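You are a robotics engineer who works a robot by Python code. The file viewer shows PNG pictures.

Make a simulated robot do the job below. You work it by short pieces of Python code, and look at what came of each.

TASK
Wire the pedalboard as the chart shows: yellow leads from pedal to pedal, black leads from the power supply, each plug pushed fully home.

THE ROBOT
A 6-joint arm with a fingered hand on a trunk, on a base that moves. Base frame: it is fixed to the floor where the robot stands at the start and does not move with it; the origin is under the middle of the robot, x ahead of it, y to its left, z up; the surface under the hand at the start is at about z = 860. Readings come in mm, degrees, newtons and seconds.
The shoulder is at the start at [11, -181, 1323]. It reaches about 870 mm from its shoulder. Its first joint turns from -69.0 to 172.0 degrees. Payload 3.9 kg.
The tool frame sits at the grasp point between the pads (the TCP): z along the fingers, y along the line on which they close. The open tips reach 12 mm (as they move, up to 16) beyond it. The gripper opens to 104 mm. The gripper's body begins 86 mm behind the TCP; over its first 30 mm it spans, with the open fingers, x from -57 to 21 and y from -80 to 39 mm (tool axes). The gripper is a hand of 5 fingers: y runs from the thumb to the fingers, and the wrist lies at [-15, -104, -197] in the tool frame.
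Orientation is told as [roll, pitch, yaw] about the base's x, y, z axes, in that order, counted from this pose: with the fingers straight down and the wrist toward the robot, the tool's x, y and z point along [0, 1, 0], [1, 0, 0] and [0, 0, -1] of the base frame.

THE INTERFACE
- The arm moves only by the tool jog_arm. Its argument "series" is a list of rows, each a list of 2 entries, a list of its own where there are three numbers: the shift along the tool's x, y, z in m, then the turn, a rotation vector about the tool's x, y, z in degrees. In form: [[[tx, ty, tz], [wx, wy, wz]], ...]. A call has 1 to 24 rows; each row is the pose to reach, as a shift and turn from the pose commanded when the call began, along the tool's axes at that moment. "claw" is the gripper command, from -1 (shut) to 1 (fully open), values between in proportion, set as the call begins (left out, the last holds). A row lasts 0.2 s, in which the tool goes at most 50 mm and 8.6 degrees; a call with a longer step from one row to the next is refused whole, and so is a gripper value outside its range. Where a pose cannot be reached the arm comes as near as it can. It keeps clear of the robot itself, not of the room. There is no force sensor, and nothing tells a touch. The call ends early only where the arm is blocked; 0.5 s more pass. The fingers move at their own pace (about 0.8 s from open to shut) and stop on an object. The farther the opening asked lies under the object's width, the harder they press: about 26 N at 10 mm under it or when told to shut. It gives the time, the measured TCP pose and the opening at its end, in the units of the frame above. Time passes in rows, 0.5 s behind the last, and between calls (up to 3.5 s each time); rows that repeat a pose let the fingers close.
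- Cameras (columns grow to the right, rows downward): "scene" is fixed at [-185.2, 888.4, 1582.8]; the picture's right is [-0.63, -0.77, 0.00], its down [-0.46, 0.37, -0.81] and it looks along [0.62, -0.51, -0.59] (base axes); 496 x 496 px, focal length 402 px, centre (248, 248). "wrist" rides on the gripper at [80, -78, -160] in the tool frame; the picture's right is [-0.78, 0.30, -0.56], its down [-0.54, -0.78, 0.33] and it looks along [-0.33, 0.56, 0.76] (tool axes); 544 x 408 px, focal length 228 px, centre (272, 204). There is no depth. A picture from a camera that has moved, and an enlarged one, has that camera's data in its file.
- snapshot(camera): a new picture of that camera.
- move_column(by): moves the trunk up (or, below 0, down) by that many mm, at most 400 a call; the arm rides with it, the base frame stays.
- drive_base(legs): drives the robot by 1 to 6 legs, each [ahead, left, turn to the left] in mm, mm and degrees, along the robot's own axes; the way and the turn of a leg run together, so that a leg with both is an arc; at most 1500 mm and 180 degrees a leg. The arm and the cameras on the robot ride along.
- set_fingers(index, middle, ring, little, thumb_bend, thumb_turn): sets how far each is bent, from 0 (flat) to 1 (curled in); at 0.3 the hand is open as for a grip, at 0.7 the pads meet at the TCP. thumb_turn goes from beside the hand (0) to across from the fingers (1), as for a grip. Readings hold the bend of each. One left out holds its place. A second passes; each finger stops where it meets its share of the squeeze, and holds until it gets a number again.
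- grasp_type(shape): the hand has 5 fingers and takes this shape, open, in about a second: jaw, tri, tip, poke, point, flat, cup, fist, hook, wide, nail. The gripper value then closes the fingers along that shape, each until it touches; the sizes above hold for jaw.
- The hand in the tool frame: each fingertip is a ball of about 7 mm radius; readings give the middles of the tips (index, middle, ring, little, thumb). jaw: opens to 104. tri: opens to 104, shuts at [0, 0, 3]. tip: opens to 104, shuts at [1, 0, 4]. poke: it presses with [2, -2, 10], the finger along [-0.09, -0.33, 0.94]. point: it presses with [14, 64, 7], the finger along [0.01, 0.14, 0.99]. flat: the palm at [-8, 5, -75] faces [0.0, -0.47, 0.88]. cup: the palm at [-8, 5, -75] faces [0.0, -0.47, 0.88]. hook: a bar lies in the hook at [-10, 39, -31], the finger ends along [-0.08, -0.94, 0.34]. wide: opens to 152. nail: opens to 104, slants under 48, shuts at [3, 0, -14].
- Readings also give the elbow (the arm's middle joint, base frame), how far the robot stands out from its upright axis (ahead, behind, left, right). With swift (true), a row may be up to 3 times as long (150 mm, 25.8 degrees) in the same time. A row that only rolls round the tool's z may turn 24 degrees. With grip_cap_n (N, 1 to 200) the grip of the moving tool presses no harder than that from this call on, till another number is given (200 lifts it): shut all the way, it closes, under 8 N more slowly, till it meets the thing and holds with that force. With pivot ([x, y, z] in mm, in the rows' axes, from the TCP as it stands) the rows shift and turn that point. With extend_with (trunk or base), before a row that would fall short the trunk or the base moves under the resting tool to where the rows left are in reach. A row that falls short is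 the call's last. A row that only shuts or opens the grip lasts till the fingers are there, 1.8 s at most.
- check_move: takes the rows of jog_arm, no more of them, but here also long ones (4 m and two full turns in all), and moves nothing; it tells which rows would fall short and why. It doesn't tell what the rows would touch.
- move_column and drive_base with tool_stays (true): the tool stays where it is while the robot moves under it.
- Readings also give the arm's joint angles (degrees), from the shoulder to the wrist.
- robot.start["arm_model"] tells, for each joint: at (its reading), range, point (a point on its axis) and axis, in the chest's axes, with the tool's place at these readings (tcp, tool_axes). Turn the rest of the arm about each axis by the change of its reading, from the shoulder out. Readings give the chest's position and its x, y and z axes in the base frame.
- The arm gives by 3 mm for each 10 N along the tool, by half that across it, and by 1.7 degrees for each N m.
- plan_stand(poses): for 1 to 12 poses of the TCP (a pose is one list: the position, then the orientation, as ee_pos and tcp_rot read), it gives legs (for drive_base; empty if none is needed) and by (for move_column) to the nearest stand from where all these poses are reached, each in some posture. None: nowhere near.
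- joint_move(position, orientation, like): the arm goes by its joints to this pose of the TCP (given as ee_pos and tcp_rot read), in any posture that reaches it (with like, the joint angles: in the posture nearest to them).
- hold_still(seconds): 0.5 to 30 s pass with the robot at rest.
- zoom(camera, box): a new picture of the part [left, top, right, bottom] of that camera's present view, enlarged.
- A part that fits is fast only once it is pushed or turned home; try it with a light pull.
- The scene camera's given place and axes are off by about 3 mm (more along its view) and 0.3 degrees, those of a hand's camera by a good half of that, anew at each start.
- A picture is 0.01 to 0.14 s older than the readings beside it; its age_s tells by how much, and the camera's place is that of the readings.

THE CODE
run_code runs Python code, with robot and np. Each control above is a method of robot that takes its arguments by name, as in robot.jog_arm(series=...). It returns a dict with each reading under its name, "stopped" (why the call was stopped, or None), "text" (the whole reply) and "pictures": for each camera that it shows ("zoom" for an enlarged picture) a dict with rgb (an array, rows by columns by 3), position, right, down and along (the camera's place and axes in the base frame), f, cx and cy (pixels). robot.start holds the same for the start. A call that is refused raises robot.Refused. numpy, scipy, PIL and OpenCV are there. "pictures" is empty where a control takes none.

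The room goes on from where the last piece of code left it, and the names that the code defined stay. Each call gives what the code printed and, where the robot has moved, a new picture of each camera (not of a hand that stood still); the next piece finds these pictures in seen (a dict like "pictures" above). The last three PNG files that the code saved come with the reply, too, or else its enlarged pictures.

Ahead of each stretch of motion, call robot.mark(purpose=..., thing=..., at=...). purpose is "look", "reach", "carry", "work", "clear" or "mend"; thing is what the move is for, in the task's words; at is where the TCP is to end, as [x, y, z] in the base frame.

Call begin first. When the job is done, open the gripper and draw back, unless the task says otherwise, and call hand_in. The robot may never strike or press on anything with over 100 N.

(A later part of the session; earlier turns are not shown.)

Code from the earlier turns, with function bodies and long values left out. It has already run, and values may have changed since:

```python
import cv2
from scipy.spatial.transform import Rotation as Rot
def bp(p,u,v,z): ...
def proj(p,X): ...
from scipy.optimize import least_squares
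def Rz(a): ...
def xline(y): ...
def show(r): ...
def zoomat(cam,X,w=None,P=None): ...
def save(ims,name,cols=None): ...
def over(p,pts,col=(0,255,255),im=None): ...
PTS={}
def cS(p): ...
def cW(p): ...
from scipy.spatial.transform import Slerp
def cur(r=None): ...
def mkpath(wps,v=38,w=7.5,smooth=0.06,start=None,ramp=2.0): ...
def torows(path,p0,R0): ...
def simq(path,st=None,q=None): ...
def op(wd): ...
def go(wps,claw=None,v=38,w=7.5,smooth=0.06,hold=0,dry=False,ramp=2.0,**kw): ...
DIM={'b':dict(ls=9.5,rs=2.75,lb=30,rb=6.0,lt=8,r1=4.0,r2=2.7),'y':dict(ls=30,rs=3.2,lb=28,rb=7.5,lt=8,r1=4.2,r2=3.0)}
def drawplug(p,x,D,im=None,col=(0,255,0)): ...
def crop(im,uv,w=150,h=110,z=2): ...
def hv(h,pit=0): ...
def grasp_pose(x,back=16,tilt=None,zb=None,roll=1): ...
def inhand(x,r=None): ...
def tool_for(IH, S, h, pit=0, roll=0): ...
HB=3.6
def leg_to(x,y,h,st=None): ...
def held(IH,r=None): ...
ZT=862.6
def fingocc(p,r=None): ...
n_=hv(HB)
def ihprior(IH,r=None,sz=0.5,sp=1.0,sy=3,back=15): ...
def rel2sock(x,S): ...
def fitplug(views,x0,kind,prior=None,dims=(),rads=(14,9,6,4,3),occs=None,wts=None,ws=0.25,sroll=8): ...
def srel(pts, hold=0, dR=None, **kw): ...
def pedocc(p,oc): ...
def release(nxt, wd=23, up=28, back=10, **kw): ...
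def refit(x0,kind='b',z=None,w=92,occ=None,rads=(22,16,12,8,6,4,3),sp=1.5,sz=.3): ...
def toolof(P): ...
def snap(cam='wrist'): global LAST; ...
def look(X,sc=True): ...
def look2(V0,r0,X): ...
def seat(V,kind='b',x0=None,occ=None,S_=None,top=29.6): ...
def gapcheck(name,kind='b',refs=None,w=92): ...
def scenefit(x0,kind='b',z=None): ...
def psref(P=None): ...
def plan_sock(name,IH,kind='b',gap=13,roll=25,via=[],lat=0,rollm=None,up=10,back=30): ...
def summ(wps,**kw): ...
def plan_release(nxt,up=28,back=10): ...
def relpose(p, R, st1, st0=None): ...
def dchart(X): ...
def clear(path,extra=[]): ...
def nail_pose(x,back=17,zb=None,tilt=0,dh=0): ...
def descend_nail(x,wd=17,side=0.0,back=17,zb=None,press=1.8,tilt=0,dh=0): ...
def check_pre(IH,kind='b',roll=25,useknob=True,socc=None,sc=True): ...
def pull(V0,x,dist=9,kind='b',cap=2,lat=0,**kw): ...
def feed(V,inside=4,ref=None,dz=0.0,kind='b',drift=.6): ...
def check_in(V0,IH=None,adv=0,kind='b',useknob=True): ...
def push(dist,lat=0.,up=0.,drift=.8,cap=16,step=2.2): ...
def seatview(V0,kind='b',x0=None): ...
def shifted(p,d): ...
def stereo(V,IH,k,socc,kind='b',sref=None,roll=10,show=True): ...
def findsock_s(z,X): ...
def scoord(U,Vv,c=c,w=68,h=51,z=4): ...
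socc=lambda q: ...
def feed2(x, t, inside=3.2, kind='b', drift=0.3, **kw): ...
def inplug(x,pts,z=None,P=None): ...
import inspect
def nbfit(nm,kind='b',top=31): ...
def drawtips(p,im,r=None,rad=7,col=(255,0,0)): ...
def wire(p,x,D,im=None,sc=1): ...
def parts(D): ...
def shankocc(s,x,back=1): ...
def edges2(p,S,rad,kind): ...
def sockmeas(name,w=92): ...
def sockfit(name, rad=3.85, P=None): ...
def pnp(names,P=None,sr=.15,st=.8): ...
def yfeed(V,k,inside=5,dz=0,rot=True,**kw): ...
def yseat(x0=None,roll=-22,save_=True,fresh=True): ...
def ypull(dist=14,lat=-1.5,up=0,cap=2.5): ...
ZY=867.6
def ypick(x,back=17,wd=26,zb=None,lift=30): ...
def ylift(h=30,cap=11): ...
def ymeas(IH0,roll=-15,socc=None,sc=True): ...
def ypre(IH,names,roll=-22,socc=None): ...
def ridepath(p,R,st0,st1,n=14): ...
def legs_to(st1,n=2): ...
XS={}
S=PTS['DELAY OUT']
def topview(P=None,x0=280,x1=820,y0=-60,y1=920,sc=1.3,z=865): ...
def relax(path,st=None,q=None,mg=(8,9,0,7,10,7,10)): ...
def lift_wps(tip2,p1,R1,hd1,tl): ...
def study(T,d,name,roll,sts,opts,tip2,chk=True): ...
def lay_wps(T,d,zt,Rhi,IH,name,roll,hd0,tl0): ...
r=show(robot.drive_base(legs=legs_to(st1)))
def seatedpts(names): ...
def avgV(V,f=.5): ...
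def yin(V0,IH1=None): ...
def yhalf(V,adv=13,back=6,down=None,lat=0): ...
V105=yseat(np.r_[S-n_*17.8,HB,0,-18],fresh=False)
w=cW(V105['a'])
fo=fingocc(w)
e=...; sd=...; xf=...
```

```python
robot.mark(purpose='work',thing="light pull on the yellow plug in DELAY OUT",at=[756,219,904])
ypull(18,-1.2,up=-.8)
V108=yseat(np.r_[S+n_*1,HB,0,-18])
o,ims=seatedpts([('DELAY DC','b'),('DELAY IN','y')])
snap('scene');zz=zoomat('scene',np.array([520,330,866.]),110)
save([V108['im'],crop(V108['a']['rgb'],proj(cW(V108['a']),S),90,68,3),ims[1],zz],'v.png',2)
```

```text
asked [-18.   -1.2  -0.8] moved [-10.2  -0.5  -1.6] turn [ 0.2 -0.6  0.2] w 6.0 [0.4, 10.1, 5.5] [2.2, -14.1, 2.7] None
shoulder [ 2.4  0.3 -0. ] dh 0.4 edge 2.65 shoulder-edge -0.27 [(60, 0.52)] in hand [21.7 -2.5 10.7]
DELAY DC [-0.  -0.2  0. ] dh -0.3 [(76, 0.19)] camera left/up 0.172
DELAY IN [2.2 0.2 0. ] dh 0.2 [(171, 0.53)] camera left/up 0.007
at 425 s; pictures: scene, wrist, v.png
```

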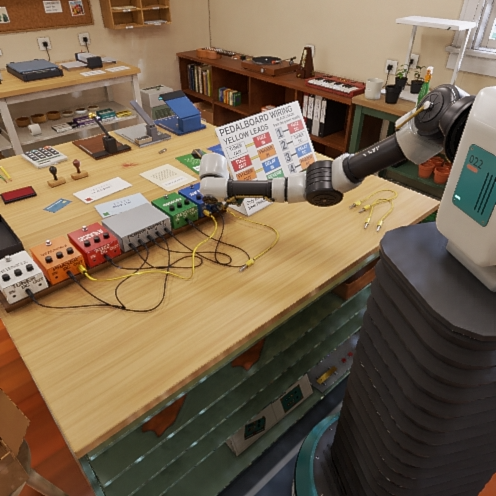

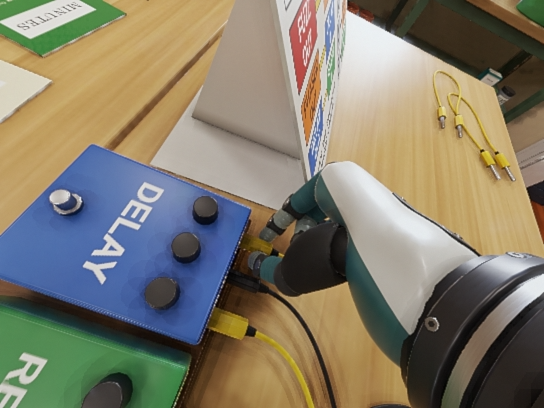

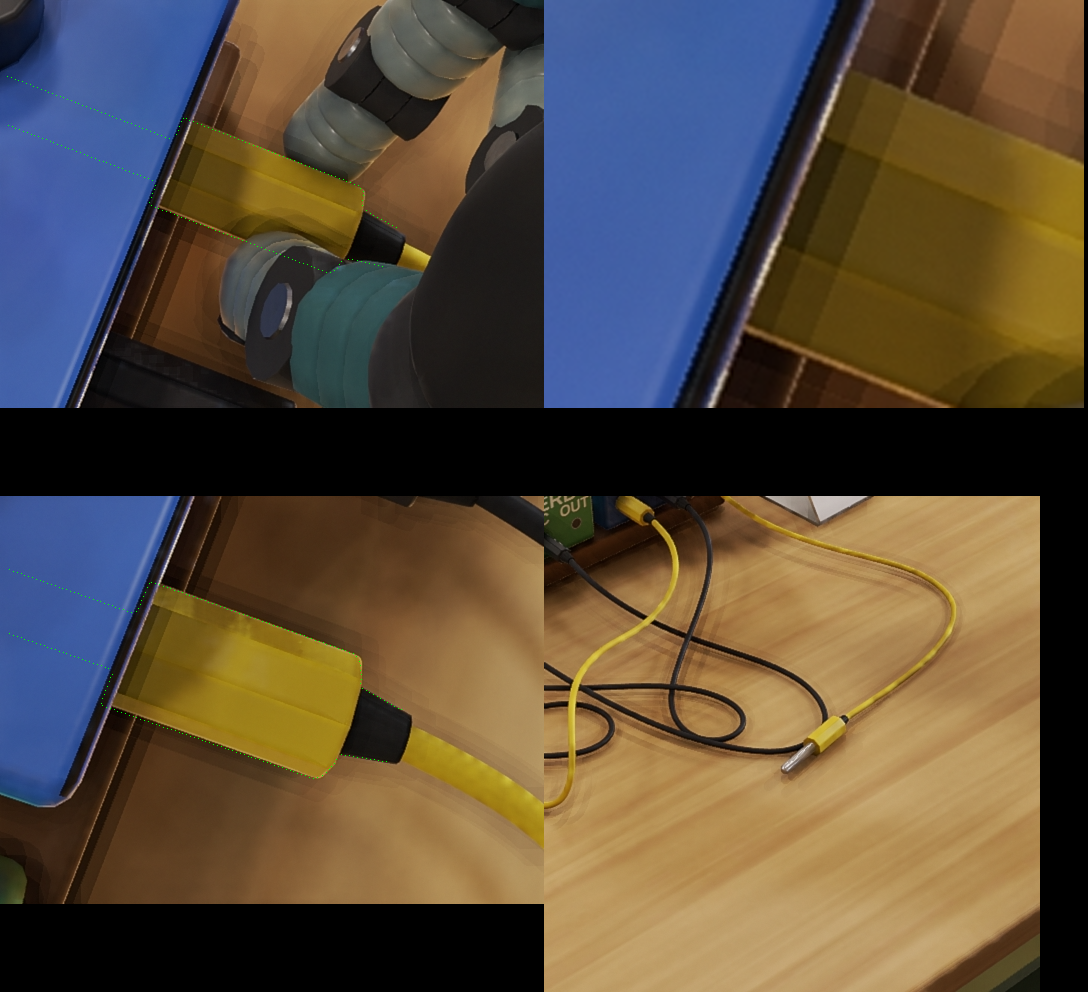

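```python
zc=cS(zz);a=bp(zc,783-544,770-496,ZY);b=bp(zc,848-544,716-496,ZY);d=(a-b)/np.linalg.norm(a-b);hA=np.degrees(np.arctan2(d[1],d[0]));print(a,b,np.linalg.norm(a-b),hA)
xf0=np.r_[(a+b)/2+d*2.8,hA,0,-12]
xa,im=scenefit(xf0,'y',z=ZY)
z=zoomat('scene',xa[:3]-d*12,40)
save([im,z,topview(zoomat('scene',xa[:3],83),x0=430,x1=600,y0=230,y1=430,sc=2.6)],'v.png')
```

```text
[497.6 356.7 867.6] [513.6 290.7 867.6] 67.89958978198871 103.68649182599422
scene fit [503.7 328.2 867.6 105.3   0.8  -3.8] [-1.2  1.7 -0.   1.6] [(110, 0.69)]
at 425 s; pictures: v.png
```

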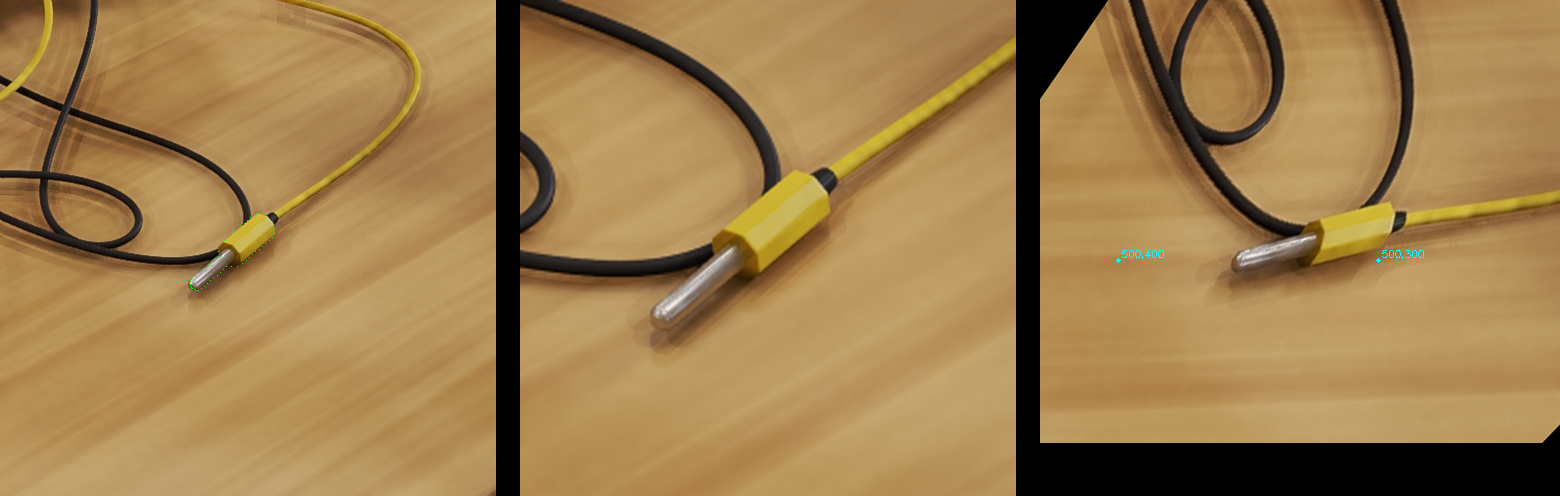

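```python
pg,Rg=grasp_pose(xa*[1,1,1,1,0,0],17,22,ZT+6,0);ph=pg-Rg[:,2]*18+[0,0,20]
p,R=cur();pm=p*.6+ph*.4+[0,25,0];pm[2]=955;Rm=Slerp([0,1],Rot.from_matrix([R,Rg]))(.35).as_matrix()
Q=summ(plan_release([(pm,Rm),(ph,Rg)]));print(simq([(pg,Rg)],q=Q[-1,:7]),clear(mkpath(plan_release([(pm,Rm),(ph,Rg)]))))
assert Q[:,7].max()<.5 and Q[:,1].max()<72
robot.mark(purpose='reach',thing="second plug of the short yellow lead from DELAY OUT",at=[round(v) for v in pg])
release([(pm,Rm),(ph,Rg)],wd=19)
snap();snap('scene')
xa2,im=refit(xa,'y')
z=zoomat('scene',xa[:3]+[0,0,10],60)
save([im,z],'v.png')
```

```text
18 min [ -41.2   37.3    0.    55.6   -2.6 -104.9  108.6    0. ] max [ 25.9  58.9   0.  120.9   5.4 -47.8 136.1   0. ] step 9.694660410369607
[[-31.9  42.3   0.  115.5   1.2 -48.5  89.7   0. ]] {'cam': 114, 'wrist': 149, 'mcp': 28, 'pip': 1, 'thumbIP': 91, 'thumb': 89, 'little': 46, 'back': 70, 'tips': 49}
t 429.7 stopped None pos [508.7, 299.6, 910.6] rot [22.3, 0.3, 15.5] w 19.6 q [-44.8, 63.5, 0.0, 121.1, -2.8, -46.4, 115.8] base [-6.0, 173.7, 63.9] trunk [-425.0, 32.0]
plug [503.2 327.7 867.7 104.1  -0.8   1.9] moved [-0.5 -0.5  0.1 -1.2] [(237, 0.79)]
at 430 s; pictures: scene, wrist, v.png
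```

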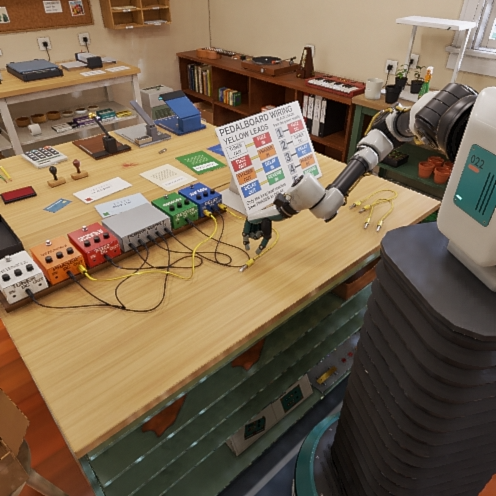

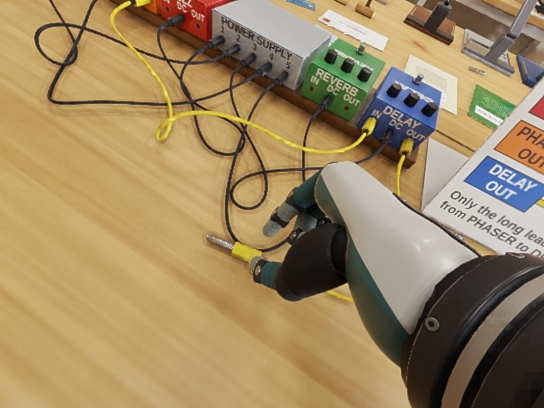

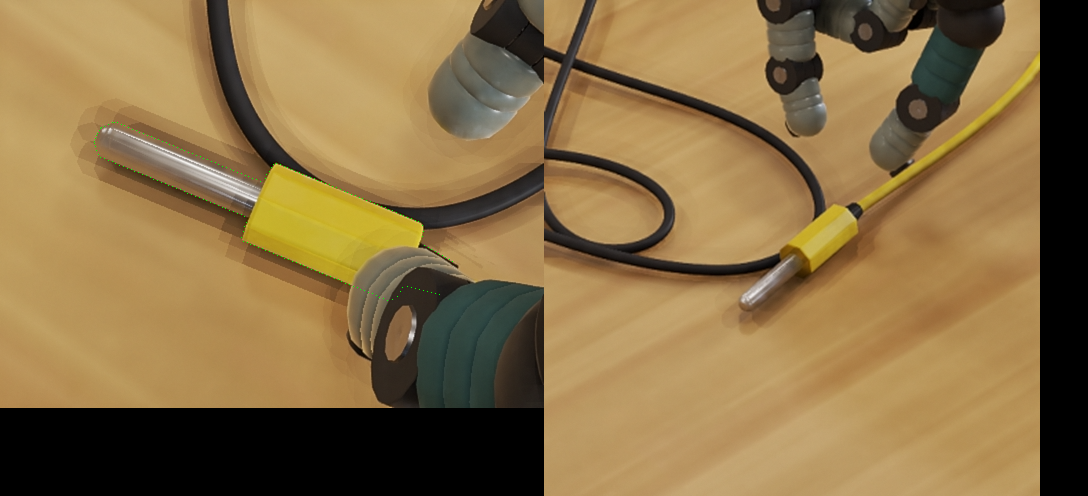

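```python
S=PTS['REVERB IN']
pg=ypick(xa2,back=19,wd=23)
robot.mark(purpose='carry',thing="short yellow lead's second plug to REVERB IN",at=[711,383,908])
ylift()
IHY=(np.array([16.7,-1.6,12.3]),np.array([.935,-.02,.355]))
V109=ymeas(IHY,roll=0)
```

```text
t 431.6 stopped None pos [508.9, 311.5, 872.5] rot [22.2, 0.3, 14.1] w 23.3 q [-31.4, 41.7, 0.0, 115.2, 0.6, -49.4, 90.4] base [-6.0, 173.7, 63.9] trunk [-425.0, 32.0]
tips [0.9, 18.3, 4.3] [-0.1, -18.9, 3.2]
tips at [array([-14.6, -19.8,   1. ]), array([-16. ,  17.4,   1.9])]
t 432.4 stopped None pos [508.8, 311.9, 873.0] rot [22.1, 0.0, 14.2] w 6.8 q [-31.4, 41.6, 0.0, 115.3, 0.4, -49.4, 90.4] base [-6.0, 173.7, 63.9] trunk [-425.0, 32.0]
tips [1.4, 12.2, 4.9] [0.1, -14.8, 2.8]
t 434.7 stopped None pos [510.5, 311.3, 898.8] rot [22.1, 0.3, 14.0] w 4.4 q [-34.5, 48.9, 0.0, 119.6, 1.5, -51.6, 97.4] base [-6.0, 173.7, 63.9] trunk [-425.0, 32.0]
[1.8, 8.1, 4.8] [-1.0, -14.2, 4.0]
wrist+prior (array([14.771, -3.602, 12.266]), array([ 0.926, -0.129,  0.355])) [(218, 0.42)] -76
wrist free  (array([15.536, -4.32 , 10.902]), array([ 0.89 , -0.084,  0.447])) [(218, 0.29)]
stereo      (array([14.947, -3.534, 12.568]), array([ 0.906, -0.103,  0.411])) [(222, 0.62), (68, 0.91)]
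at 435 s; pictures: scene, wrist, v.png
```

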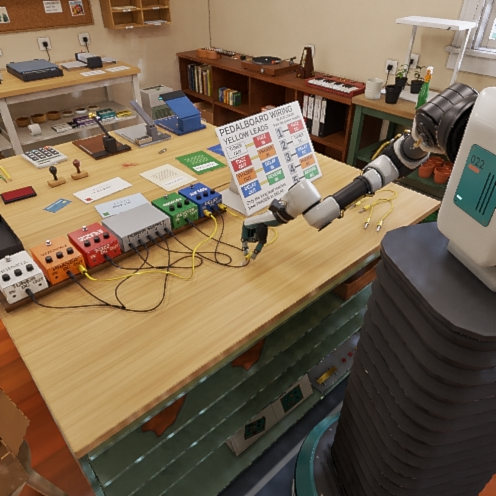

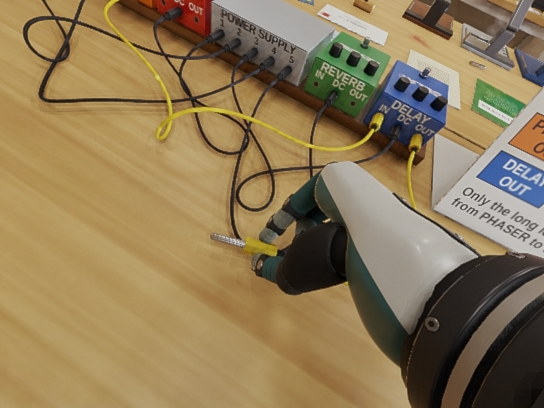

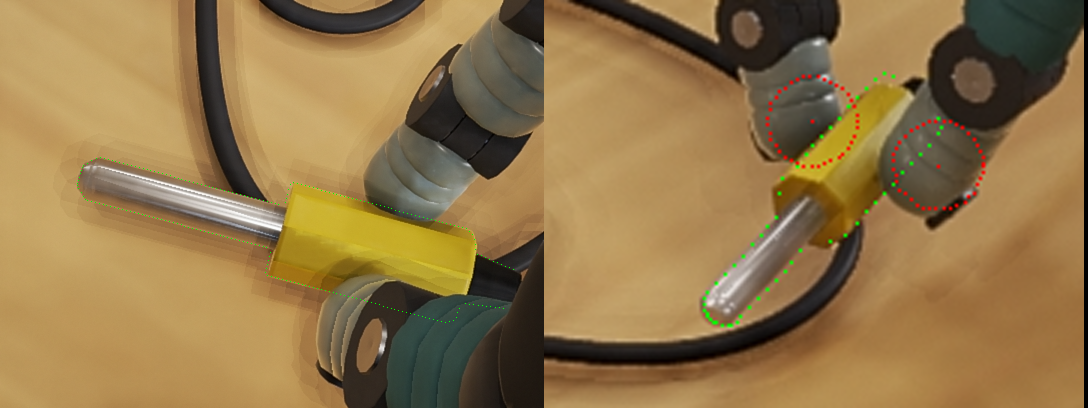

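```python
IH=(np.array([15.0,-3.6,12.2]),np.array([.908,-.1,.405]))
yb=335;st1=(xline(yb)+3,yb,60,0)
pv,Rv=tool_for(IH,S-n_*135+[0,36,34],HB+42,0,2)
p1,R1=relpose(pv,Rv,st1);print(p1)
p,R=cur()
w1=[(p+[18,-8,30],R),(p1,R1)]
Q=summ(w1)
path=mkpath(plan_sock('REVERB IN',IH,'y',gap=10,lat=-.3,roll=2,up=10,rollm=2,back=22),start=(pv,Rv))
Q2=simq(path,st=st1,q=Q[-1,:7]);print(Q2.min(0),Q2.max(0),Q2[-1],clear(mkpath(w1)))
assert Q[:,7].max()<.5 and Q2[:,7].max()<.5 and Q[:,1].max()<76 and Q2[:,1].max()<74
go(w1)
r=show(robot.drive_base(legs=[leg_to(*st1[:3])]));print(r['fingertips'][0],r['fingertips'][4])
V110=ymeas(IH,roll=-30)
```

```text
[624.  281.4 941.1]
12 min [-47.2  37.7   0.  107.3  -3.6 -96.7 103.2   0. ] max [ -6.1  72.1   0.  121.7   3.8 -47.3 131.9  11. ] step 23.543711157038885
[  -5.    29.1    0.    60.1  -13.6 -104.6  124.3    0. ] [ 25.7  37.1   0.  106.   -4.2 -97.4 142.7   0. ] [  25.7   29.1    0.    60.1  -13.6 -101.7  142.7    0. ] {'cam': 282, 'wrist': 285, 'mcp': 154, 'pip': 124, 'thumbIP': 203, 'thumb': 215, 'little': 145, 'back': 196, 'tips': 158}
Traceback (most recent call last):
  File "code200", line 10, in <module>
    assert Q[:,7].max()<.5 and Q2[:,7].max()<.5 and Q[:,1].max()<76 and Q2[:,1].max()<74
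           ^^^^^^^^^^^^^^^^^^^^^^^^^^^^^^^^^^^^^^^^^^^^^^^^^^^^^^^^^^^^^^^^^^^^^^^^^^^^^
AssertionError
at 435 s; pictures: none, as the robot has not moved
```

```python
Rm=Slerp([0,1],Rot.from_matrix([R,R1]))(.3).as_matrix()
w1=[(p+[28,8,26],Rm),(p1,R1)]
Q=summ(w1)
assert Q[:,7].max()<.5 and Q[:,1].max()<70
go(w1)
r=show(robot.drive_base(legs=[leg_to(*st1[:3])]));print(r['fingertips'][0],r['fingertips'][4])
V110=ymeas(IH,roll=-30)
```

```text
11 min [-34.4  37.7   0.  107.3  -3.6 -96.7  99.    0. ] max [ -6.1  49.3   0.  121.3   1.7 -53.3 123.8   0. ] step 7.08866347015767
t 437.9 stopped None pos [624.1, 282.5, 940.5] rot [23.5, 1.9, -46.2] w 4.6 q [-5.8, 37.7, 0.0, 106.8, -3.8, -96.5, 123.6] base [-6.0, 173.7, 63.9] trunk [-425.0, 32.0]
tips [1.8, 8.1, 4.8] [0.3, -14.0, 3.3]
t 440.0 stopped None pos [620.6, 401.1, 940.2] rot [23.5, 2.0, -50.0] w 4.6 q [-5.8, 37.7, 0.0, 106.8, -3.8, -96.5, 123.6] base [-18.0, 339.0, 60.1] trunk [-425.0, 32.0]
[1.8, 8.1, 4.8] [0.3, -14.0, 3.3]
wrist+prior (array([15.409, -3.356, 12.105]), array([ 0.912, -0.085,  0.402])) [(228, 0.25)] -55
wrist free  (array([15.444, -3.506, 11.669]), array([ 0.93 , -0.107,  0.352])) [(230, 0.28)]
stereo      (array([15.3  , -3.504, 11.596]), array([ 0.928, -0.104,  0.359])) [(230, 0.29), (90, 0.18)]
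at 440 s; pictures: scene, wrist, v.png
```

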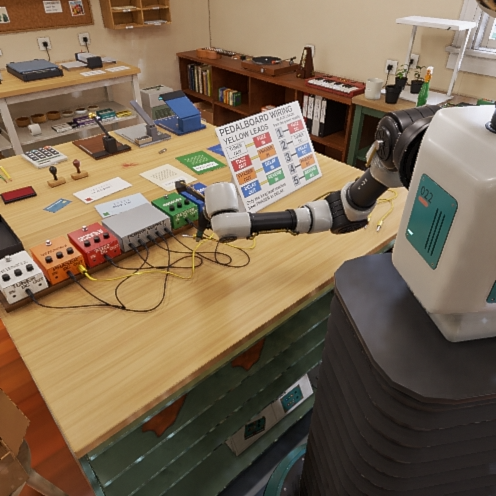

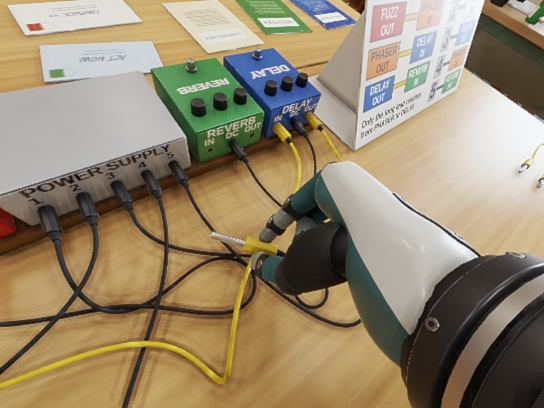

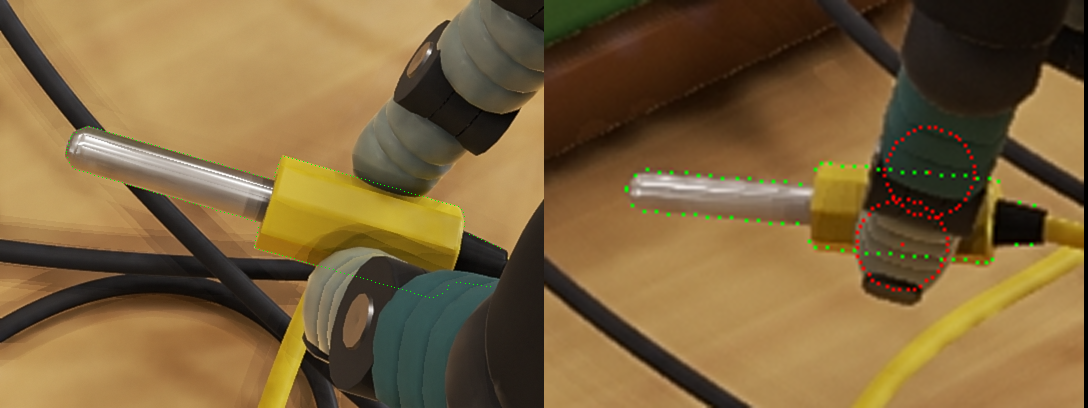

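```python
IH=(np.array([15.3,-3.5,11.6]),np.array([.928,-.10,.358]))
wps=plan_sock('REVERB IN',IH,'y',gap=10,lat=-.3,roll=2,up=12,rollm=2,back=22);summ(wps)
go(wps,v=26)
V111=ypre(IH,['REVERB IN','REVERB OUT'],roll=-10)
o,ims=seatedpts([('3','b'),('4','b'),('5','b'),('REVERB DC','b'),('DELAY IN','y')])
for nm in ('REVERB IN','REVERB OUT'):
    z,uv,d,q,im=sockfit(nm);X=bp(z,uv[0],uv[1],PTS[nm][2]);cam=Rz(HB).T@(z['position']-PTS[nm]);print(nm,(Rz(HB).T@(X-PTS[nm])).round(2),round(cam[1]/cam[2],3))
```

```text
9 min [  -5.4   30.1    0.    57.9  -11.4 -105.6  124.5    0. ] max [ 27.4  38.1   0.  106.   -3.1 -97.  140.3   0. ] step 9.435940444153623
t 442.8 stopped None pos [709.1, 381.3, 909.2] rot [20.5, 1.9, -92.2] w 4.2 q [27.7, 29.9, 0.0, 58.0, -11.7, -102.6, 140.2] base [-17.9, 338.9, 60.1] trunk [-425.0, 32.0]
tips [2.0, 9.0, 4.7] [0.3, -13.3, 3.6]
in hand (array([15.699, -3.683, 11.597]), array([ 0.927, -0.112,  0.358])) [(227, 0.51)] 10 reading minus picture pose [-2.058  2.474  0.038]
tip rel socket (along,left,up) [-8.3 -2.   1.6] shoulder [-37.9  -2.4   1.8] dh 0.8 pitch -0.4
free    (array([16.989, -4.643,  9.776]), array([ 0.913, -0.093,  0.398])) [(233, 0.37)]
tip rel socket (along,left,up) [-7.7 -1.7  2.5] shoulder [-37.2  -1.6   4. ] dh -0.2 pitch -2.9
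REVERB IN [ -6.7 -15. ] 0.09; REVERB OUT [ -5.4 -13.6] 0.09; Traceback (most recent call last):
  File "code202", line 4, in <module>
    V111=ypre(IH,['REVERB IN','REVERB OUT'],roll=-10)
  File "code171", line 13, in ypre
    V['k'],ims=pnp(names);print('tip against socket',(V['t']-V['k']).round(1),'free',(V['tf']-V['k']).round(1))
               ~~~^^^^^^^
  File "code159", line 26, in pnp
    s=least_squares(res,np.zeros(6),loss='soft_l1');cov=np.linalg.inv(s.jac.T@s.jac)
  File "code159", line 25, in res
    def res(a): return np.r_[np.concatenate([(proj(z,tf(a,X))-uv)/1.2 for z,uv,X,q in ob]),a[:3]/st,a[3:]/sr]
                             ~~~~~~~~~~~~~~^^^^^^^^^^^^^^^^^^^^^^^^^^^^^^^^^^^^^^^^^^^^^^^
ValueError: need at least one array to concatenate
at 443 s; pictures: scene, wrist, 1091_zoom.png, 1092_zoom.png, 1093_zoom.png
```

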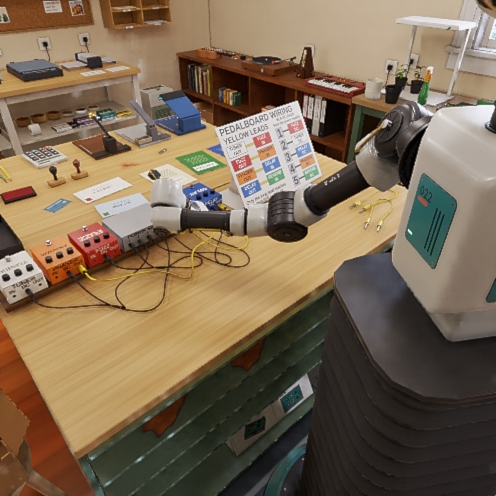

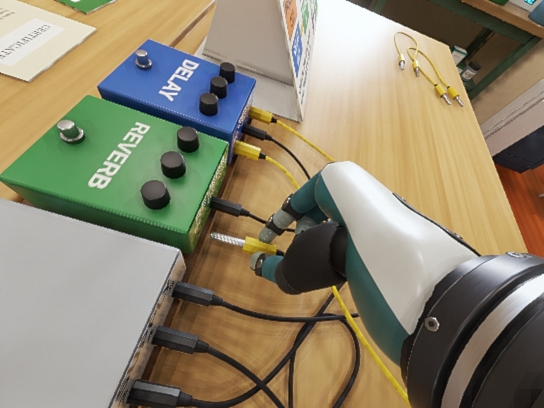

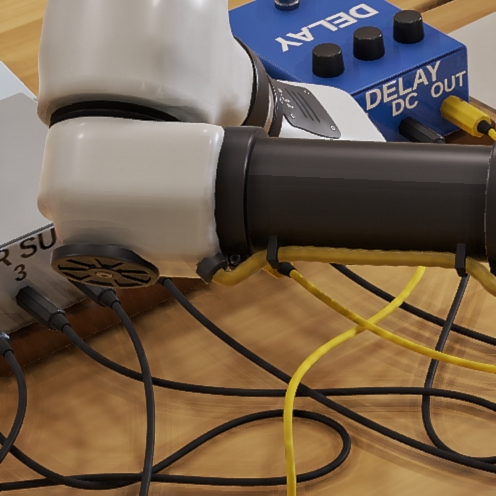

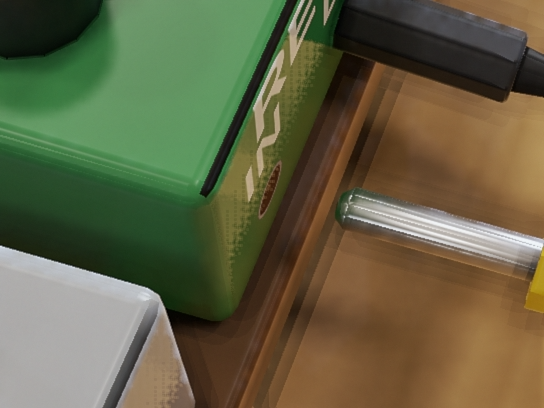

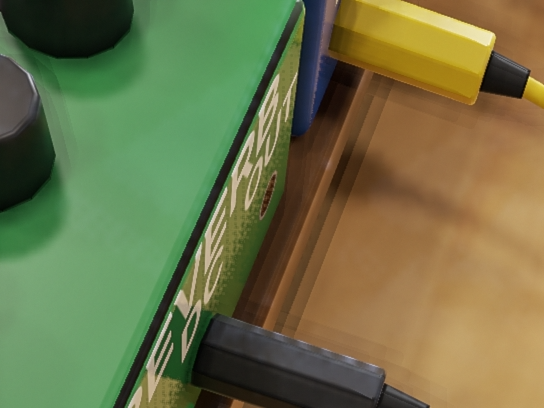

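```python
def pnp(names,P=None,sr=.15,st=1.0,plugs=()):
    P=P or seen['wrist'];ob=[];ims=[];po=[];Rq=Rz(HB)
    vis=lambda X:(lambda u:8<u[0]<536 and 8<u[1]<400)(proj(cW(P),X))
    for n in names:
        if not vis(PTS[n]): continue
        z,uv,d,q,im=sockfit(n,P=P);print(n,d.round(1),round(q,2),end='; ');ims.append(im)
        if q>.07: ob.append((z,uv,PTS[n],q))
    print()
    pl=[k for k in plugs if vis(PTS[k[0]]-n_*30) and vis(PTS[k[0]]-n_*8)]
    if pl: po=list(zip([PTS[k[0]]-n_*14 for k in pl],seatedpts(pl)[0]))
    C=cW(P)['position']
    def tf(a,X): return Rot.from_rotvec(np.radians(a[3:])).apply(X-C)+C+a[:3]
    def pres(a):
        o=[]
        for X,(ra,l) in po:
            d=Rq.T@(tf(a,X)-X);o.append((d[1]-ra*d[2]-l)/.25)
        return o
    def res(a): return np.r_[np.concatenate([(proj(z,tf(a,X))-uv)/1.2 for z,uv,X,q in ob]),pres(a),a[:3]/st,a[3:]/sr]
    s=least_squares(res,np.zeros(6),loss='soft_l1');cov=np.linalg.inv(s.jac.T@s.jac)
    k=Rq.T@(tf(s.x,S)-S);J=np.array([Rq.T@(tf(s.x+np.eye(6)[i]*.01,S)-tf(s.x,S))/.01 for i in range(6)]).T
    print('socket in the picture frame (along,left,up)',k.round(2),'+-',np.sqrt(np.diag(J@cov@J.T)).round(2),'res',(res(s.x)[:-6]).round(1))
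    return k,ims
def ypre(IH,names,roll=-22,plugs=()):
    xg=held(IH);xg[5]=roll
    V=look(xg[:3]+n_*2);w=cW(V['a']);oc=fingocc(w)
    x,D,sd,e=fitplug([w],xg,'y',occs=[oc],prior=ihprior(IH,sz=.1,sp=.25),rads=(22,16,12,8,6,4,3),ws=1,sroll=20)
    with np.printoptions(precision=3): print('in hand',inhand(x),e,round(x[5]),'reading minus picture pose',Rz(HB).T@(np.array(LAST['ee_read'])-LAST['ee_pos']))
    V['t'],V['sh']=rel2sock(x,S);V['x']=x
    fs=[]
    for dr in (0,15,30):
        xf,D,sd,e=fitplug([w],x+[0,0,0,0,0,dr],'y',occs=[oc],rads=(8,6,4,3,3),ws=1,sroll=20);fs.append((e[0][1],xf))
        with np.printoptions(precision=3): print('free   ',inhand(xf),e,round(xf[5]),(Rz(HB).T@(xf[:3]+hv(xf[3],xf[4])*DIM['y']['ls']-S)).round(1))
    xf=min(fs,key=lambda k:k[0])[1]
    V['tf'],_=rel2sock(xf,S);V['xf']=xf
    V['k'],ims=pnp(names,plugs=plugs);print('tip against socket',(V['t']-V['k']).round(1),'free',(V['tf']-V['k']).round(1))
    save([over(w,[S+Rz(HB)@V['k']],im=drawplug(w,x,D)),drawplug(w,xf,D),cv2.resize(np.hstack(ims+[np.zeros((300,300,3),np.uint8)]*max(0,4-len(ims)))[:,:1500],None,fx=.36,fy=.36)],'v.png');return V
V111=ypre(IH,['REVERB IN','REVERB OUT'],roll=-10,plugs=[('3','b'),('4','b'),('5','b'),('REVERB DC','b'),('DELAY IN','y')])
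```

```text
in hand (array([15.712, -3.675, 11.597]), array([ 0.927, -0.113,  0.358])) [(227, 0.5)] -32 reading minus picture pose [-2.058  2.474  0.038]
tip rel socket (along,left,up) [-8.3 -2.   1.6] shoulder [-37.9  -2.4   1.8] dh 0.8 pitch -0.4
free    (array([16.59 , -4.271, 10.552]), array([ 0.909, -0.09 ,  0.407])) [(230, 0.46)] -33 [-7.8 -2.1  1.4]
free    (array([16.375, -4.087, 10.884]), array([ 0.934, -0.122,  0.336])) [(232, 0.38)] 11 [-7.9 -1.4  3.2]
free    (array([17.245, -4.882,  9.279]), array([ 0.896, -0.075,  0.438])) [(234, 0.33)] -13 [-7.7 -2.   1.8]
tip rel socket (along,left,up) [-7.7 -2.   1.8] shoulder [-37.1  -1.3   4.6] dh -1.2 pitch -5.4
REVERB IN [ -6.7 -14.9] 0.09; REVERB OUT [ -5.4 -13.7] 0.09; 
4 [ 1.2 -1.2  0. ] dh -0.6 [(119, 0.21)] camera left/up -0.057
5 [ 1.3 -1.4  0. ] dh -0.9 [(119, 0.11)] camera left/up 0.101
REVERB DC [ 1.6 -1.5 -0. ] dh -0.9 [(114, 0.25)] camera left/up 0.512
DELAY IN [ 2.4 -2.8  0. ] dh -1.0 [(103, 0.37)] camera left/up 0.896
socket in the picture frame (along,left,up) [ 1.4 -1.3  1.3] +- [0.2 0.2 0.4] res [-0.   0.5  0.  -0.  -0.1  0.1 -2.   0.5]
tip against socket [-9.7 -0.7  0.3] free [-9.1 -0.7  0.5]
at 443 s; pictures: v.png
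```

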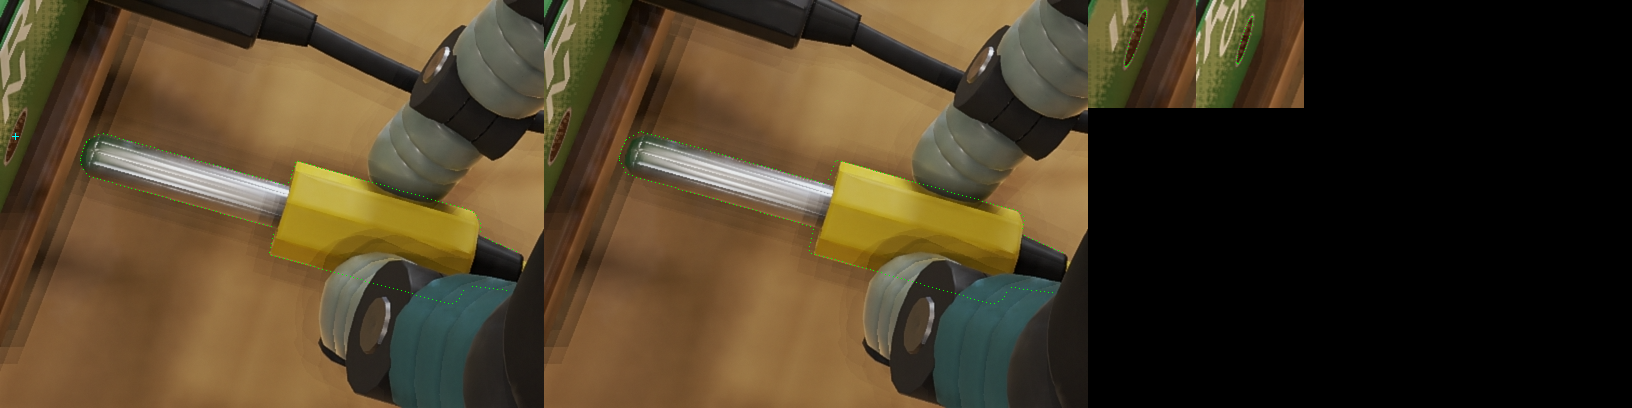

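```python
robot.mark(purpose='work',thing="push the yellow plug home in REVERB IN",at=[751,384,905])
yfeed(V111,V111['k'],inside=7,dz=-.2,rot=True)
V112=yin(V111)
```

```text
asked [16.6  1.4 -0.8] moved [14.3  2.  -1.4] turn [-0.  -0.5 -1. ] w 4.2 [2.0, 9.0, 4.7] [0.3, -13.3, 3.6] None
in hand (array([15.456, -3.809, 11.598]), array([ 0.926, -0.121,  0.358])) was (array([15.712, -3.675, 11.597]), array([ 0.927, -0.113,  0.358])) [(174, 0.52)]
tip rel socket (along,left,up) [ 7.  -0.6  0.2] shoulder [-22.6  -0.8   0.2] dh 0.3 pitch 0.1
at 445 s; pictures: scene, wrist, v.png
```

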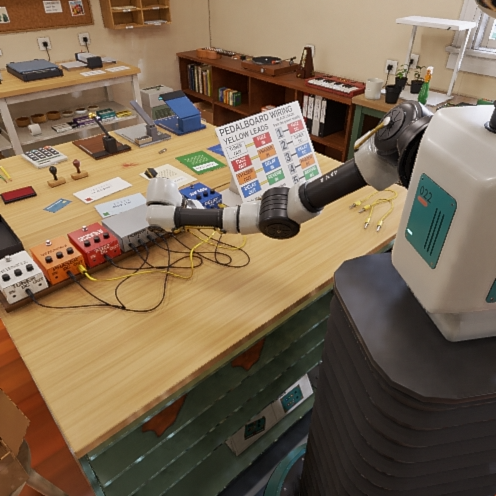

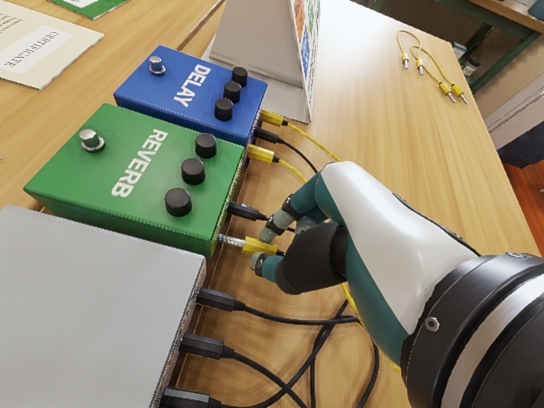

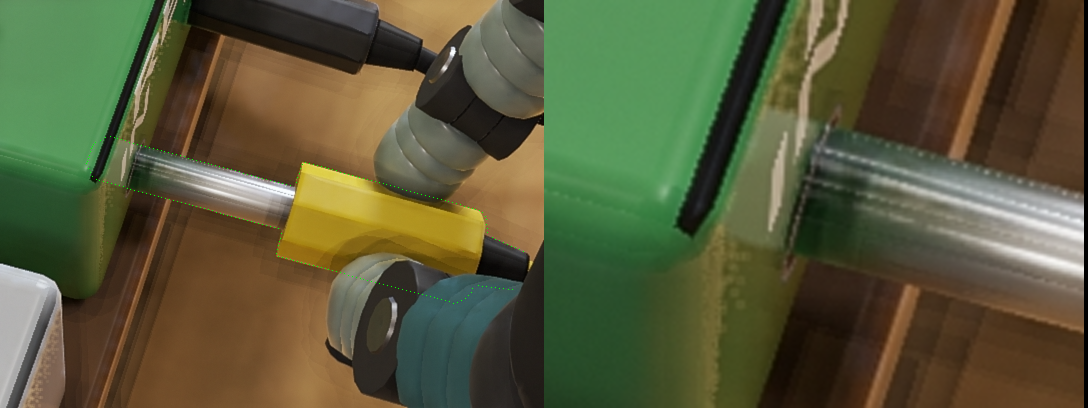

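```python
def yhalf(V,adv=16,back=11,down=None,lat=0,cap=14):
    ih=inhand(V['x'],V['r']);d=(ih[0][2]-(ih[0][0]-1)*ih[1][2]/ih[1][0]-3.3)*ih[1][0];down=d+.2 if down is None else down;print('tips above the middle line by',round(d,1))
    yaw=-np.degrees(ih[1][1])-1.5;yaw=yaw if abs(yaw)>2.5 else 0
    srel([(adv*s,.3*s,-.3*min(1,2*s)) for s in (.12,.34,.56,.76,.9,1)],claw=-1,grip_cap_n=cap)
    srel([(-back*.3,0,0),(-back*.6,lat*.4,-(down-.3)*.3),(-back*.85,lat*.8,-(down-.3)*.7),(-back,lat,-(down-.3))],dR=[0,0,yaw],claw=op(17),grip_cap_n=24)
    srel([(0,0,0)],claw=-1,grip_cap_n=24)
    snap();best=None
    for a in (adv-9,adv-6,adv-3):
        W=yseat(np.r_[S+n_*(V['sh'][0]+a),HB,0,V['x'][5]],fresh=False,save_=False)
        if best is None or W['n']>best['n']: best=W
    W=best;save([W['im'],crop(W['a']['rgb'],proj(cW(W['a']),S),90,68,3)],'v.png')
    ih=inhand(W['x']);print('now',(Rz(HB).T@(W['x'][:3]-S)).round(1),round((ih[0][2]-(ih[0][0]-1)*ih[1][2]/ih[1][0]-3.3)*ih[1][0],1));return W
src=inspect.getsource(yseat).replace("V['x']=x\n","V['x']=x;V['n']=e[0][0]\n");exec(src)
V113=yhalf(V112)
```

```text
tips above the middle line by 2.5
asked [16.   0.3 -0.3] moved [11.9  1.6 -0.2] turn [ 0.2  0.2 -0. ] w 4.3 [0.6, 10.0, 4.1] [-2.3, -12.1, 2.7] None
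asked [-11.    0.   -2.4] moved [-6.8 -0.9 -2.2] turn [-0.  -0.3  5.6] w 16.9 [0.4, 15.9, 4.7] [-1.1, -17.1, 3.3] None
asked [0 0 0] moved [-0.1  0.1  0.2] turn [ 0.1 -0.  -0.1] w 6.7 [1.9, 9.3, 3.7] [-0.5, -13.0, 3.5] None
shoulder [-10.8   0.2  -0.1] dh -0.2 edge 1.7 shoulder-edge -12.45 [(165, 0.51)] in hand [22.8 -2.1 10.9]
shoulder [-10.8   0.2  -0.1] dh -0.3 edge 1.7 shoulder-edge -12.45 [(165, 0.46)] in hand [22.8 -2.1 10.9]
shoulder [-10.8   0.2  -0.1] dh -0.3 edge 1.7 shoulder-edge -12.45 [(165, 0.53)] in hand [22.9 -2.1 10.9]
now [-10.7   0.2  -0.1] -0.7
at 449 s; pictures: scene, wrist, v.png
```

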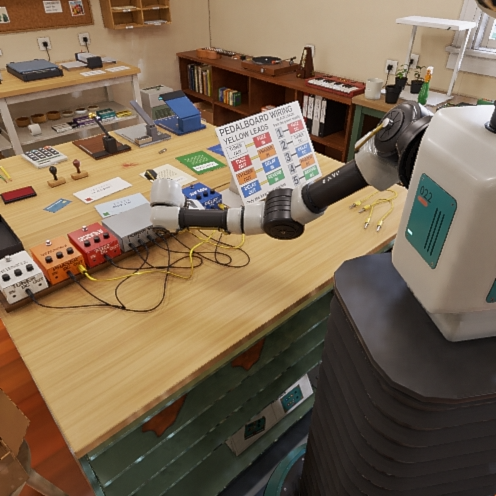

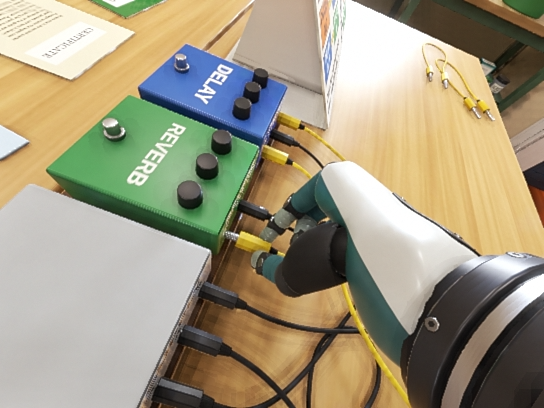

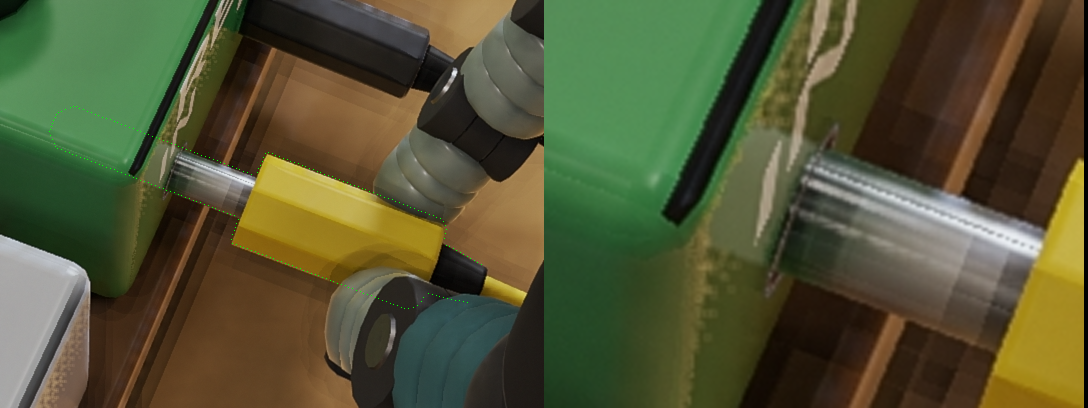

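```python
push(22,lat=0,up=0.8,drift=.7,cap=24,step=2.8)
V114=yseat(np.r_[S+n_*1,HB,0,V113['x'][5]])
```

```text
asked [22.   0.7  0.8] moved [14.   0.2  1.2] turn [-0.   0.5 -0.2] w 6.7 [1.9, 9.3, 3.7] [-3.1, -12.1, 2.4] None
shoulder [ 1.2 -0.8  0. ] dh 0.2 edge 1.7 shoulder-edge -0.47 [(75, 0.18)] in hand [19.4 -1.6 11.2]
at 451 s; pictures: scene, wrist, v.png
```

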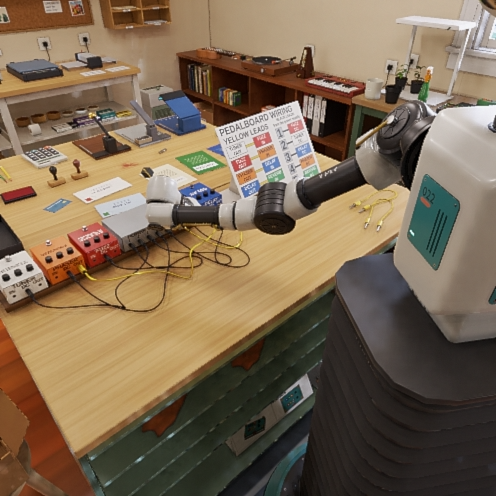

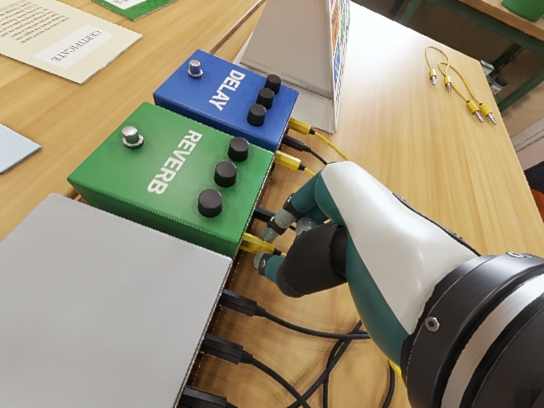

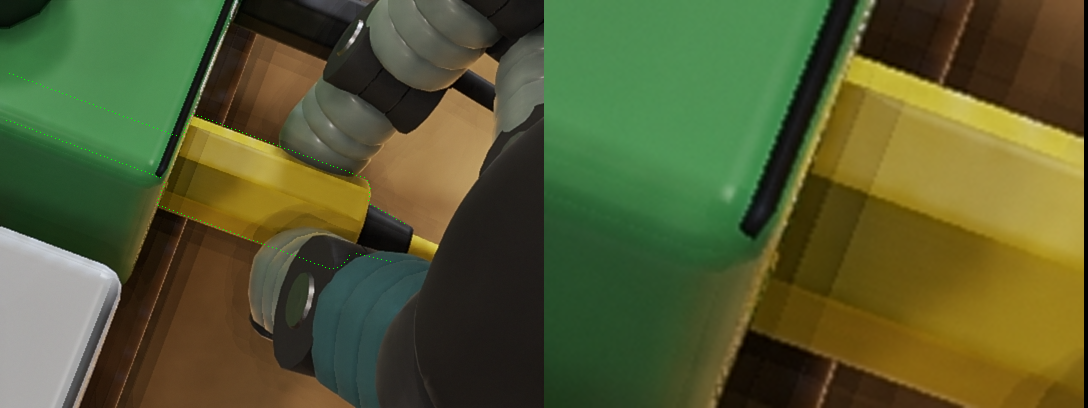

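```python
robot.mark(purpose='work',thing="light pull on the yellow plug in REVERB IN",at=[742,384,905])
ypull(15,-.6,up=-.8)
V115=yseat(np.r_[S+n_*1,HB,0,V113['x'][5]])
xB=XS['y3']*[1,1,1,1,0,0]
pg,Rg=grasp_pose(xB,18,22,ZT+6,0);ph=pg-Rg[:,2]*20+[0,0,38]
st1=(xline(-160)-2,-160,35,0);p,R=cur();p1,R1=relpose(ph,Rg,st1)
pm=p*.62+p1*.38+[0,15,0];pm[2]=965;Rm=Slerp([0,1],Rot.from_matrix([R,R1]))(.33).as_matrix()
print(p1);Q=summ(plan_release([(pm,Rm),(p1,R1)]))
pp,RR=relpose(pg,Rg,st1);print(simq([(pp,RR)],q=Q[-1,:7]),robot.check_move(series=torows(mkpath(plan_release([(pm,Rm),(p1,R1),(pp,RR)]),v=48,w=8.4),p,R))['text'][:80])
```

```text
asked [-15.   -0.6  -0.8] moved [-8.2 -0.2  0.2] turn [ 0.1 -0.6  0.3] w 8.1 [1.3, 10.5, 4.2] [3.0, -14.0, 2.6] None
shoulder [ 1.3 -1.2  0. ] dh -0.8 edge 1.85 shoulder-edge -0.53 [(96, 0.3)] in hand [25.3 -2.  13.3]
[477.7 518.8 928.1]
20 min [ -18.5   31.     0.    52.6  -12.7 -103.3   63.9    0. ] max [ 30.2  37.9   0.  122.5  16.3 -60.1 135.2   0. ] step 9.490751228071353
[[-16.1  27.3   0.  113.6  12.5 -54.9  54.9   0. ]] every row is in reach
fingertips at the last pose, as now bent (base frame): [[4
at 453 s; pictures: scene, wrist, v.png
```

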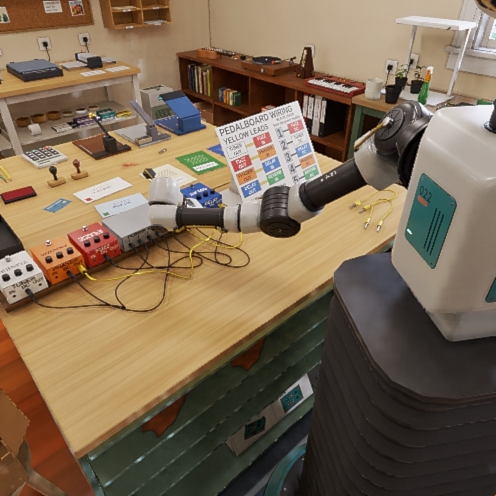

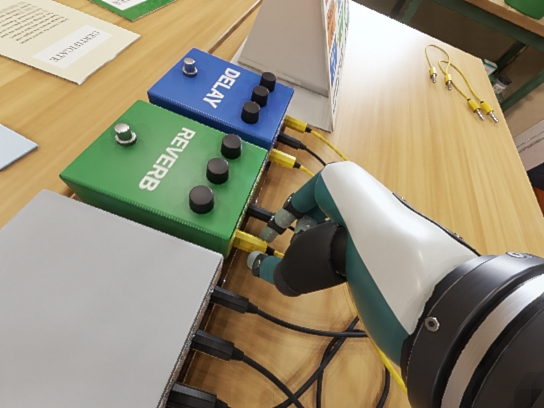

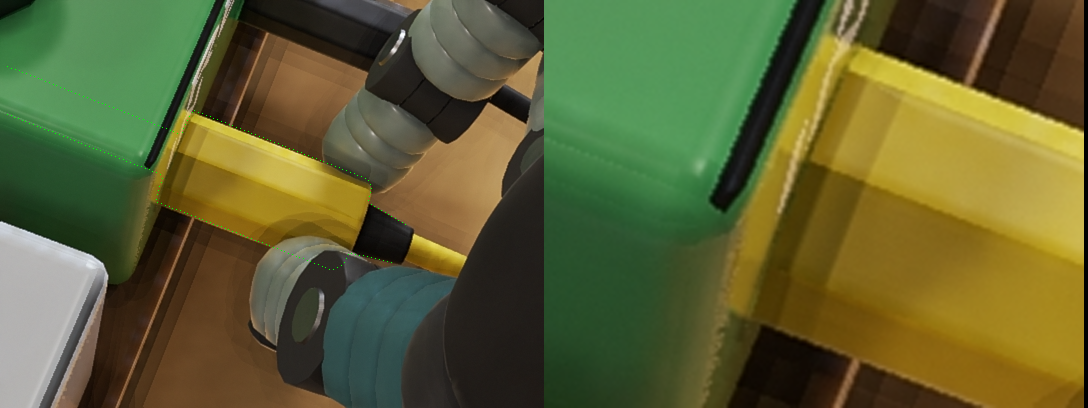

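```python
ph=pg-Rg[:,2]*20+[0,0,48];p1,R1=relpose(ph,Rg,st1)
pm=p*.62+p1*.38+[0,15,0];pm[2]=968;Rm=Slerp([0,1],Rot.from_matrix([R,R1]))(.33).as_matrix()
robot.mark(purpose='clear',thing="yellow plug in REVERB IN",at=[round(v) for v in p1])
release([(pm,Rm),(p1,R1)],wd=19)
robot.mark(purpose='reach',thing="first plug of a short yellow lead (FUZZ OUT to PHASER IN)",at=[round(v) for v in pg])
r=show(robot.drive_base(legs=legs_to(st1)))
snap();snap('scene')
xa,im=refit(XS['y3'],'y',rads=(30,22,16,12,8,6,4,3))
XS['y4'],im2=refit(XS['y4'],'y',w=110,rads=(30,22,16,12,8,6,4,3))
z=robot.zoom(camera='scene',box=[0,150,330,480])['pictures']['zoom']
save([im,im2],'v.png');save([topview(z)],'w.png')
```

```text
t 457.7 stopped None pos [474.0, 518.8, 937.4] rot [22.0, 0.1, 27.3] w 17.8 q [-17.4, 37.2, 0.0, 123.8, 15.9, -62.4, 63.5] base [-17.9, 338.9, 60.1] trunk [-425.0, 32.0]
t 462.4 stopped None pos [526.8, -206.5, 938.1] rot [21.8, 0.1, 1.8] w 17.8 q [-17.4, 37.1, 0.0, 123.9, 15.8, -62.5, 63.6] base [9.0, -160.4, 34.6] trunk [-425.0, 32.0]
plug [ 526.2 -180.4  867.7   92.1   -0.2  -19. ] moved [-0.5  0.   0.  -0. ] [(194, 0.85)]
plug [ 486.8 -182.2  867.7   92.8   -0.6  -11.1] moved [-0.1 -0.1  0.1  0.6] [(230, 0.59)]
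at 462 s; pictures: scene, wrist, v.png, w.png
```

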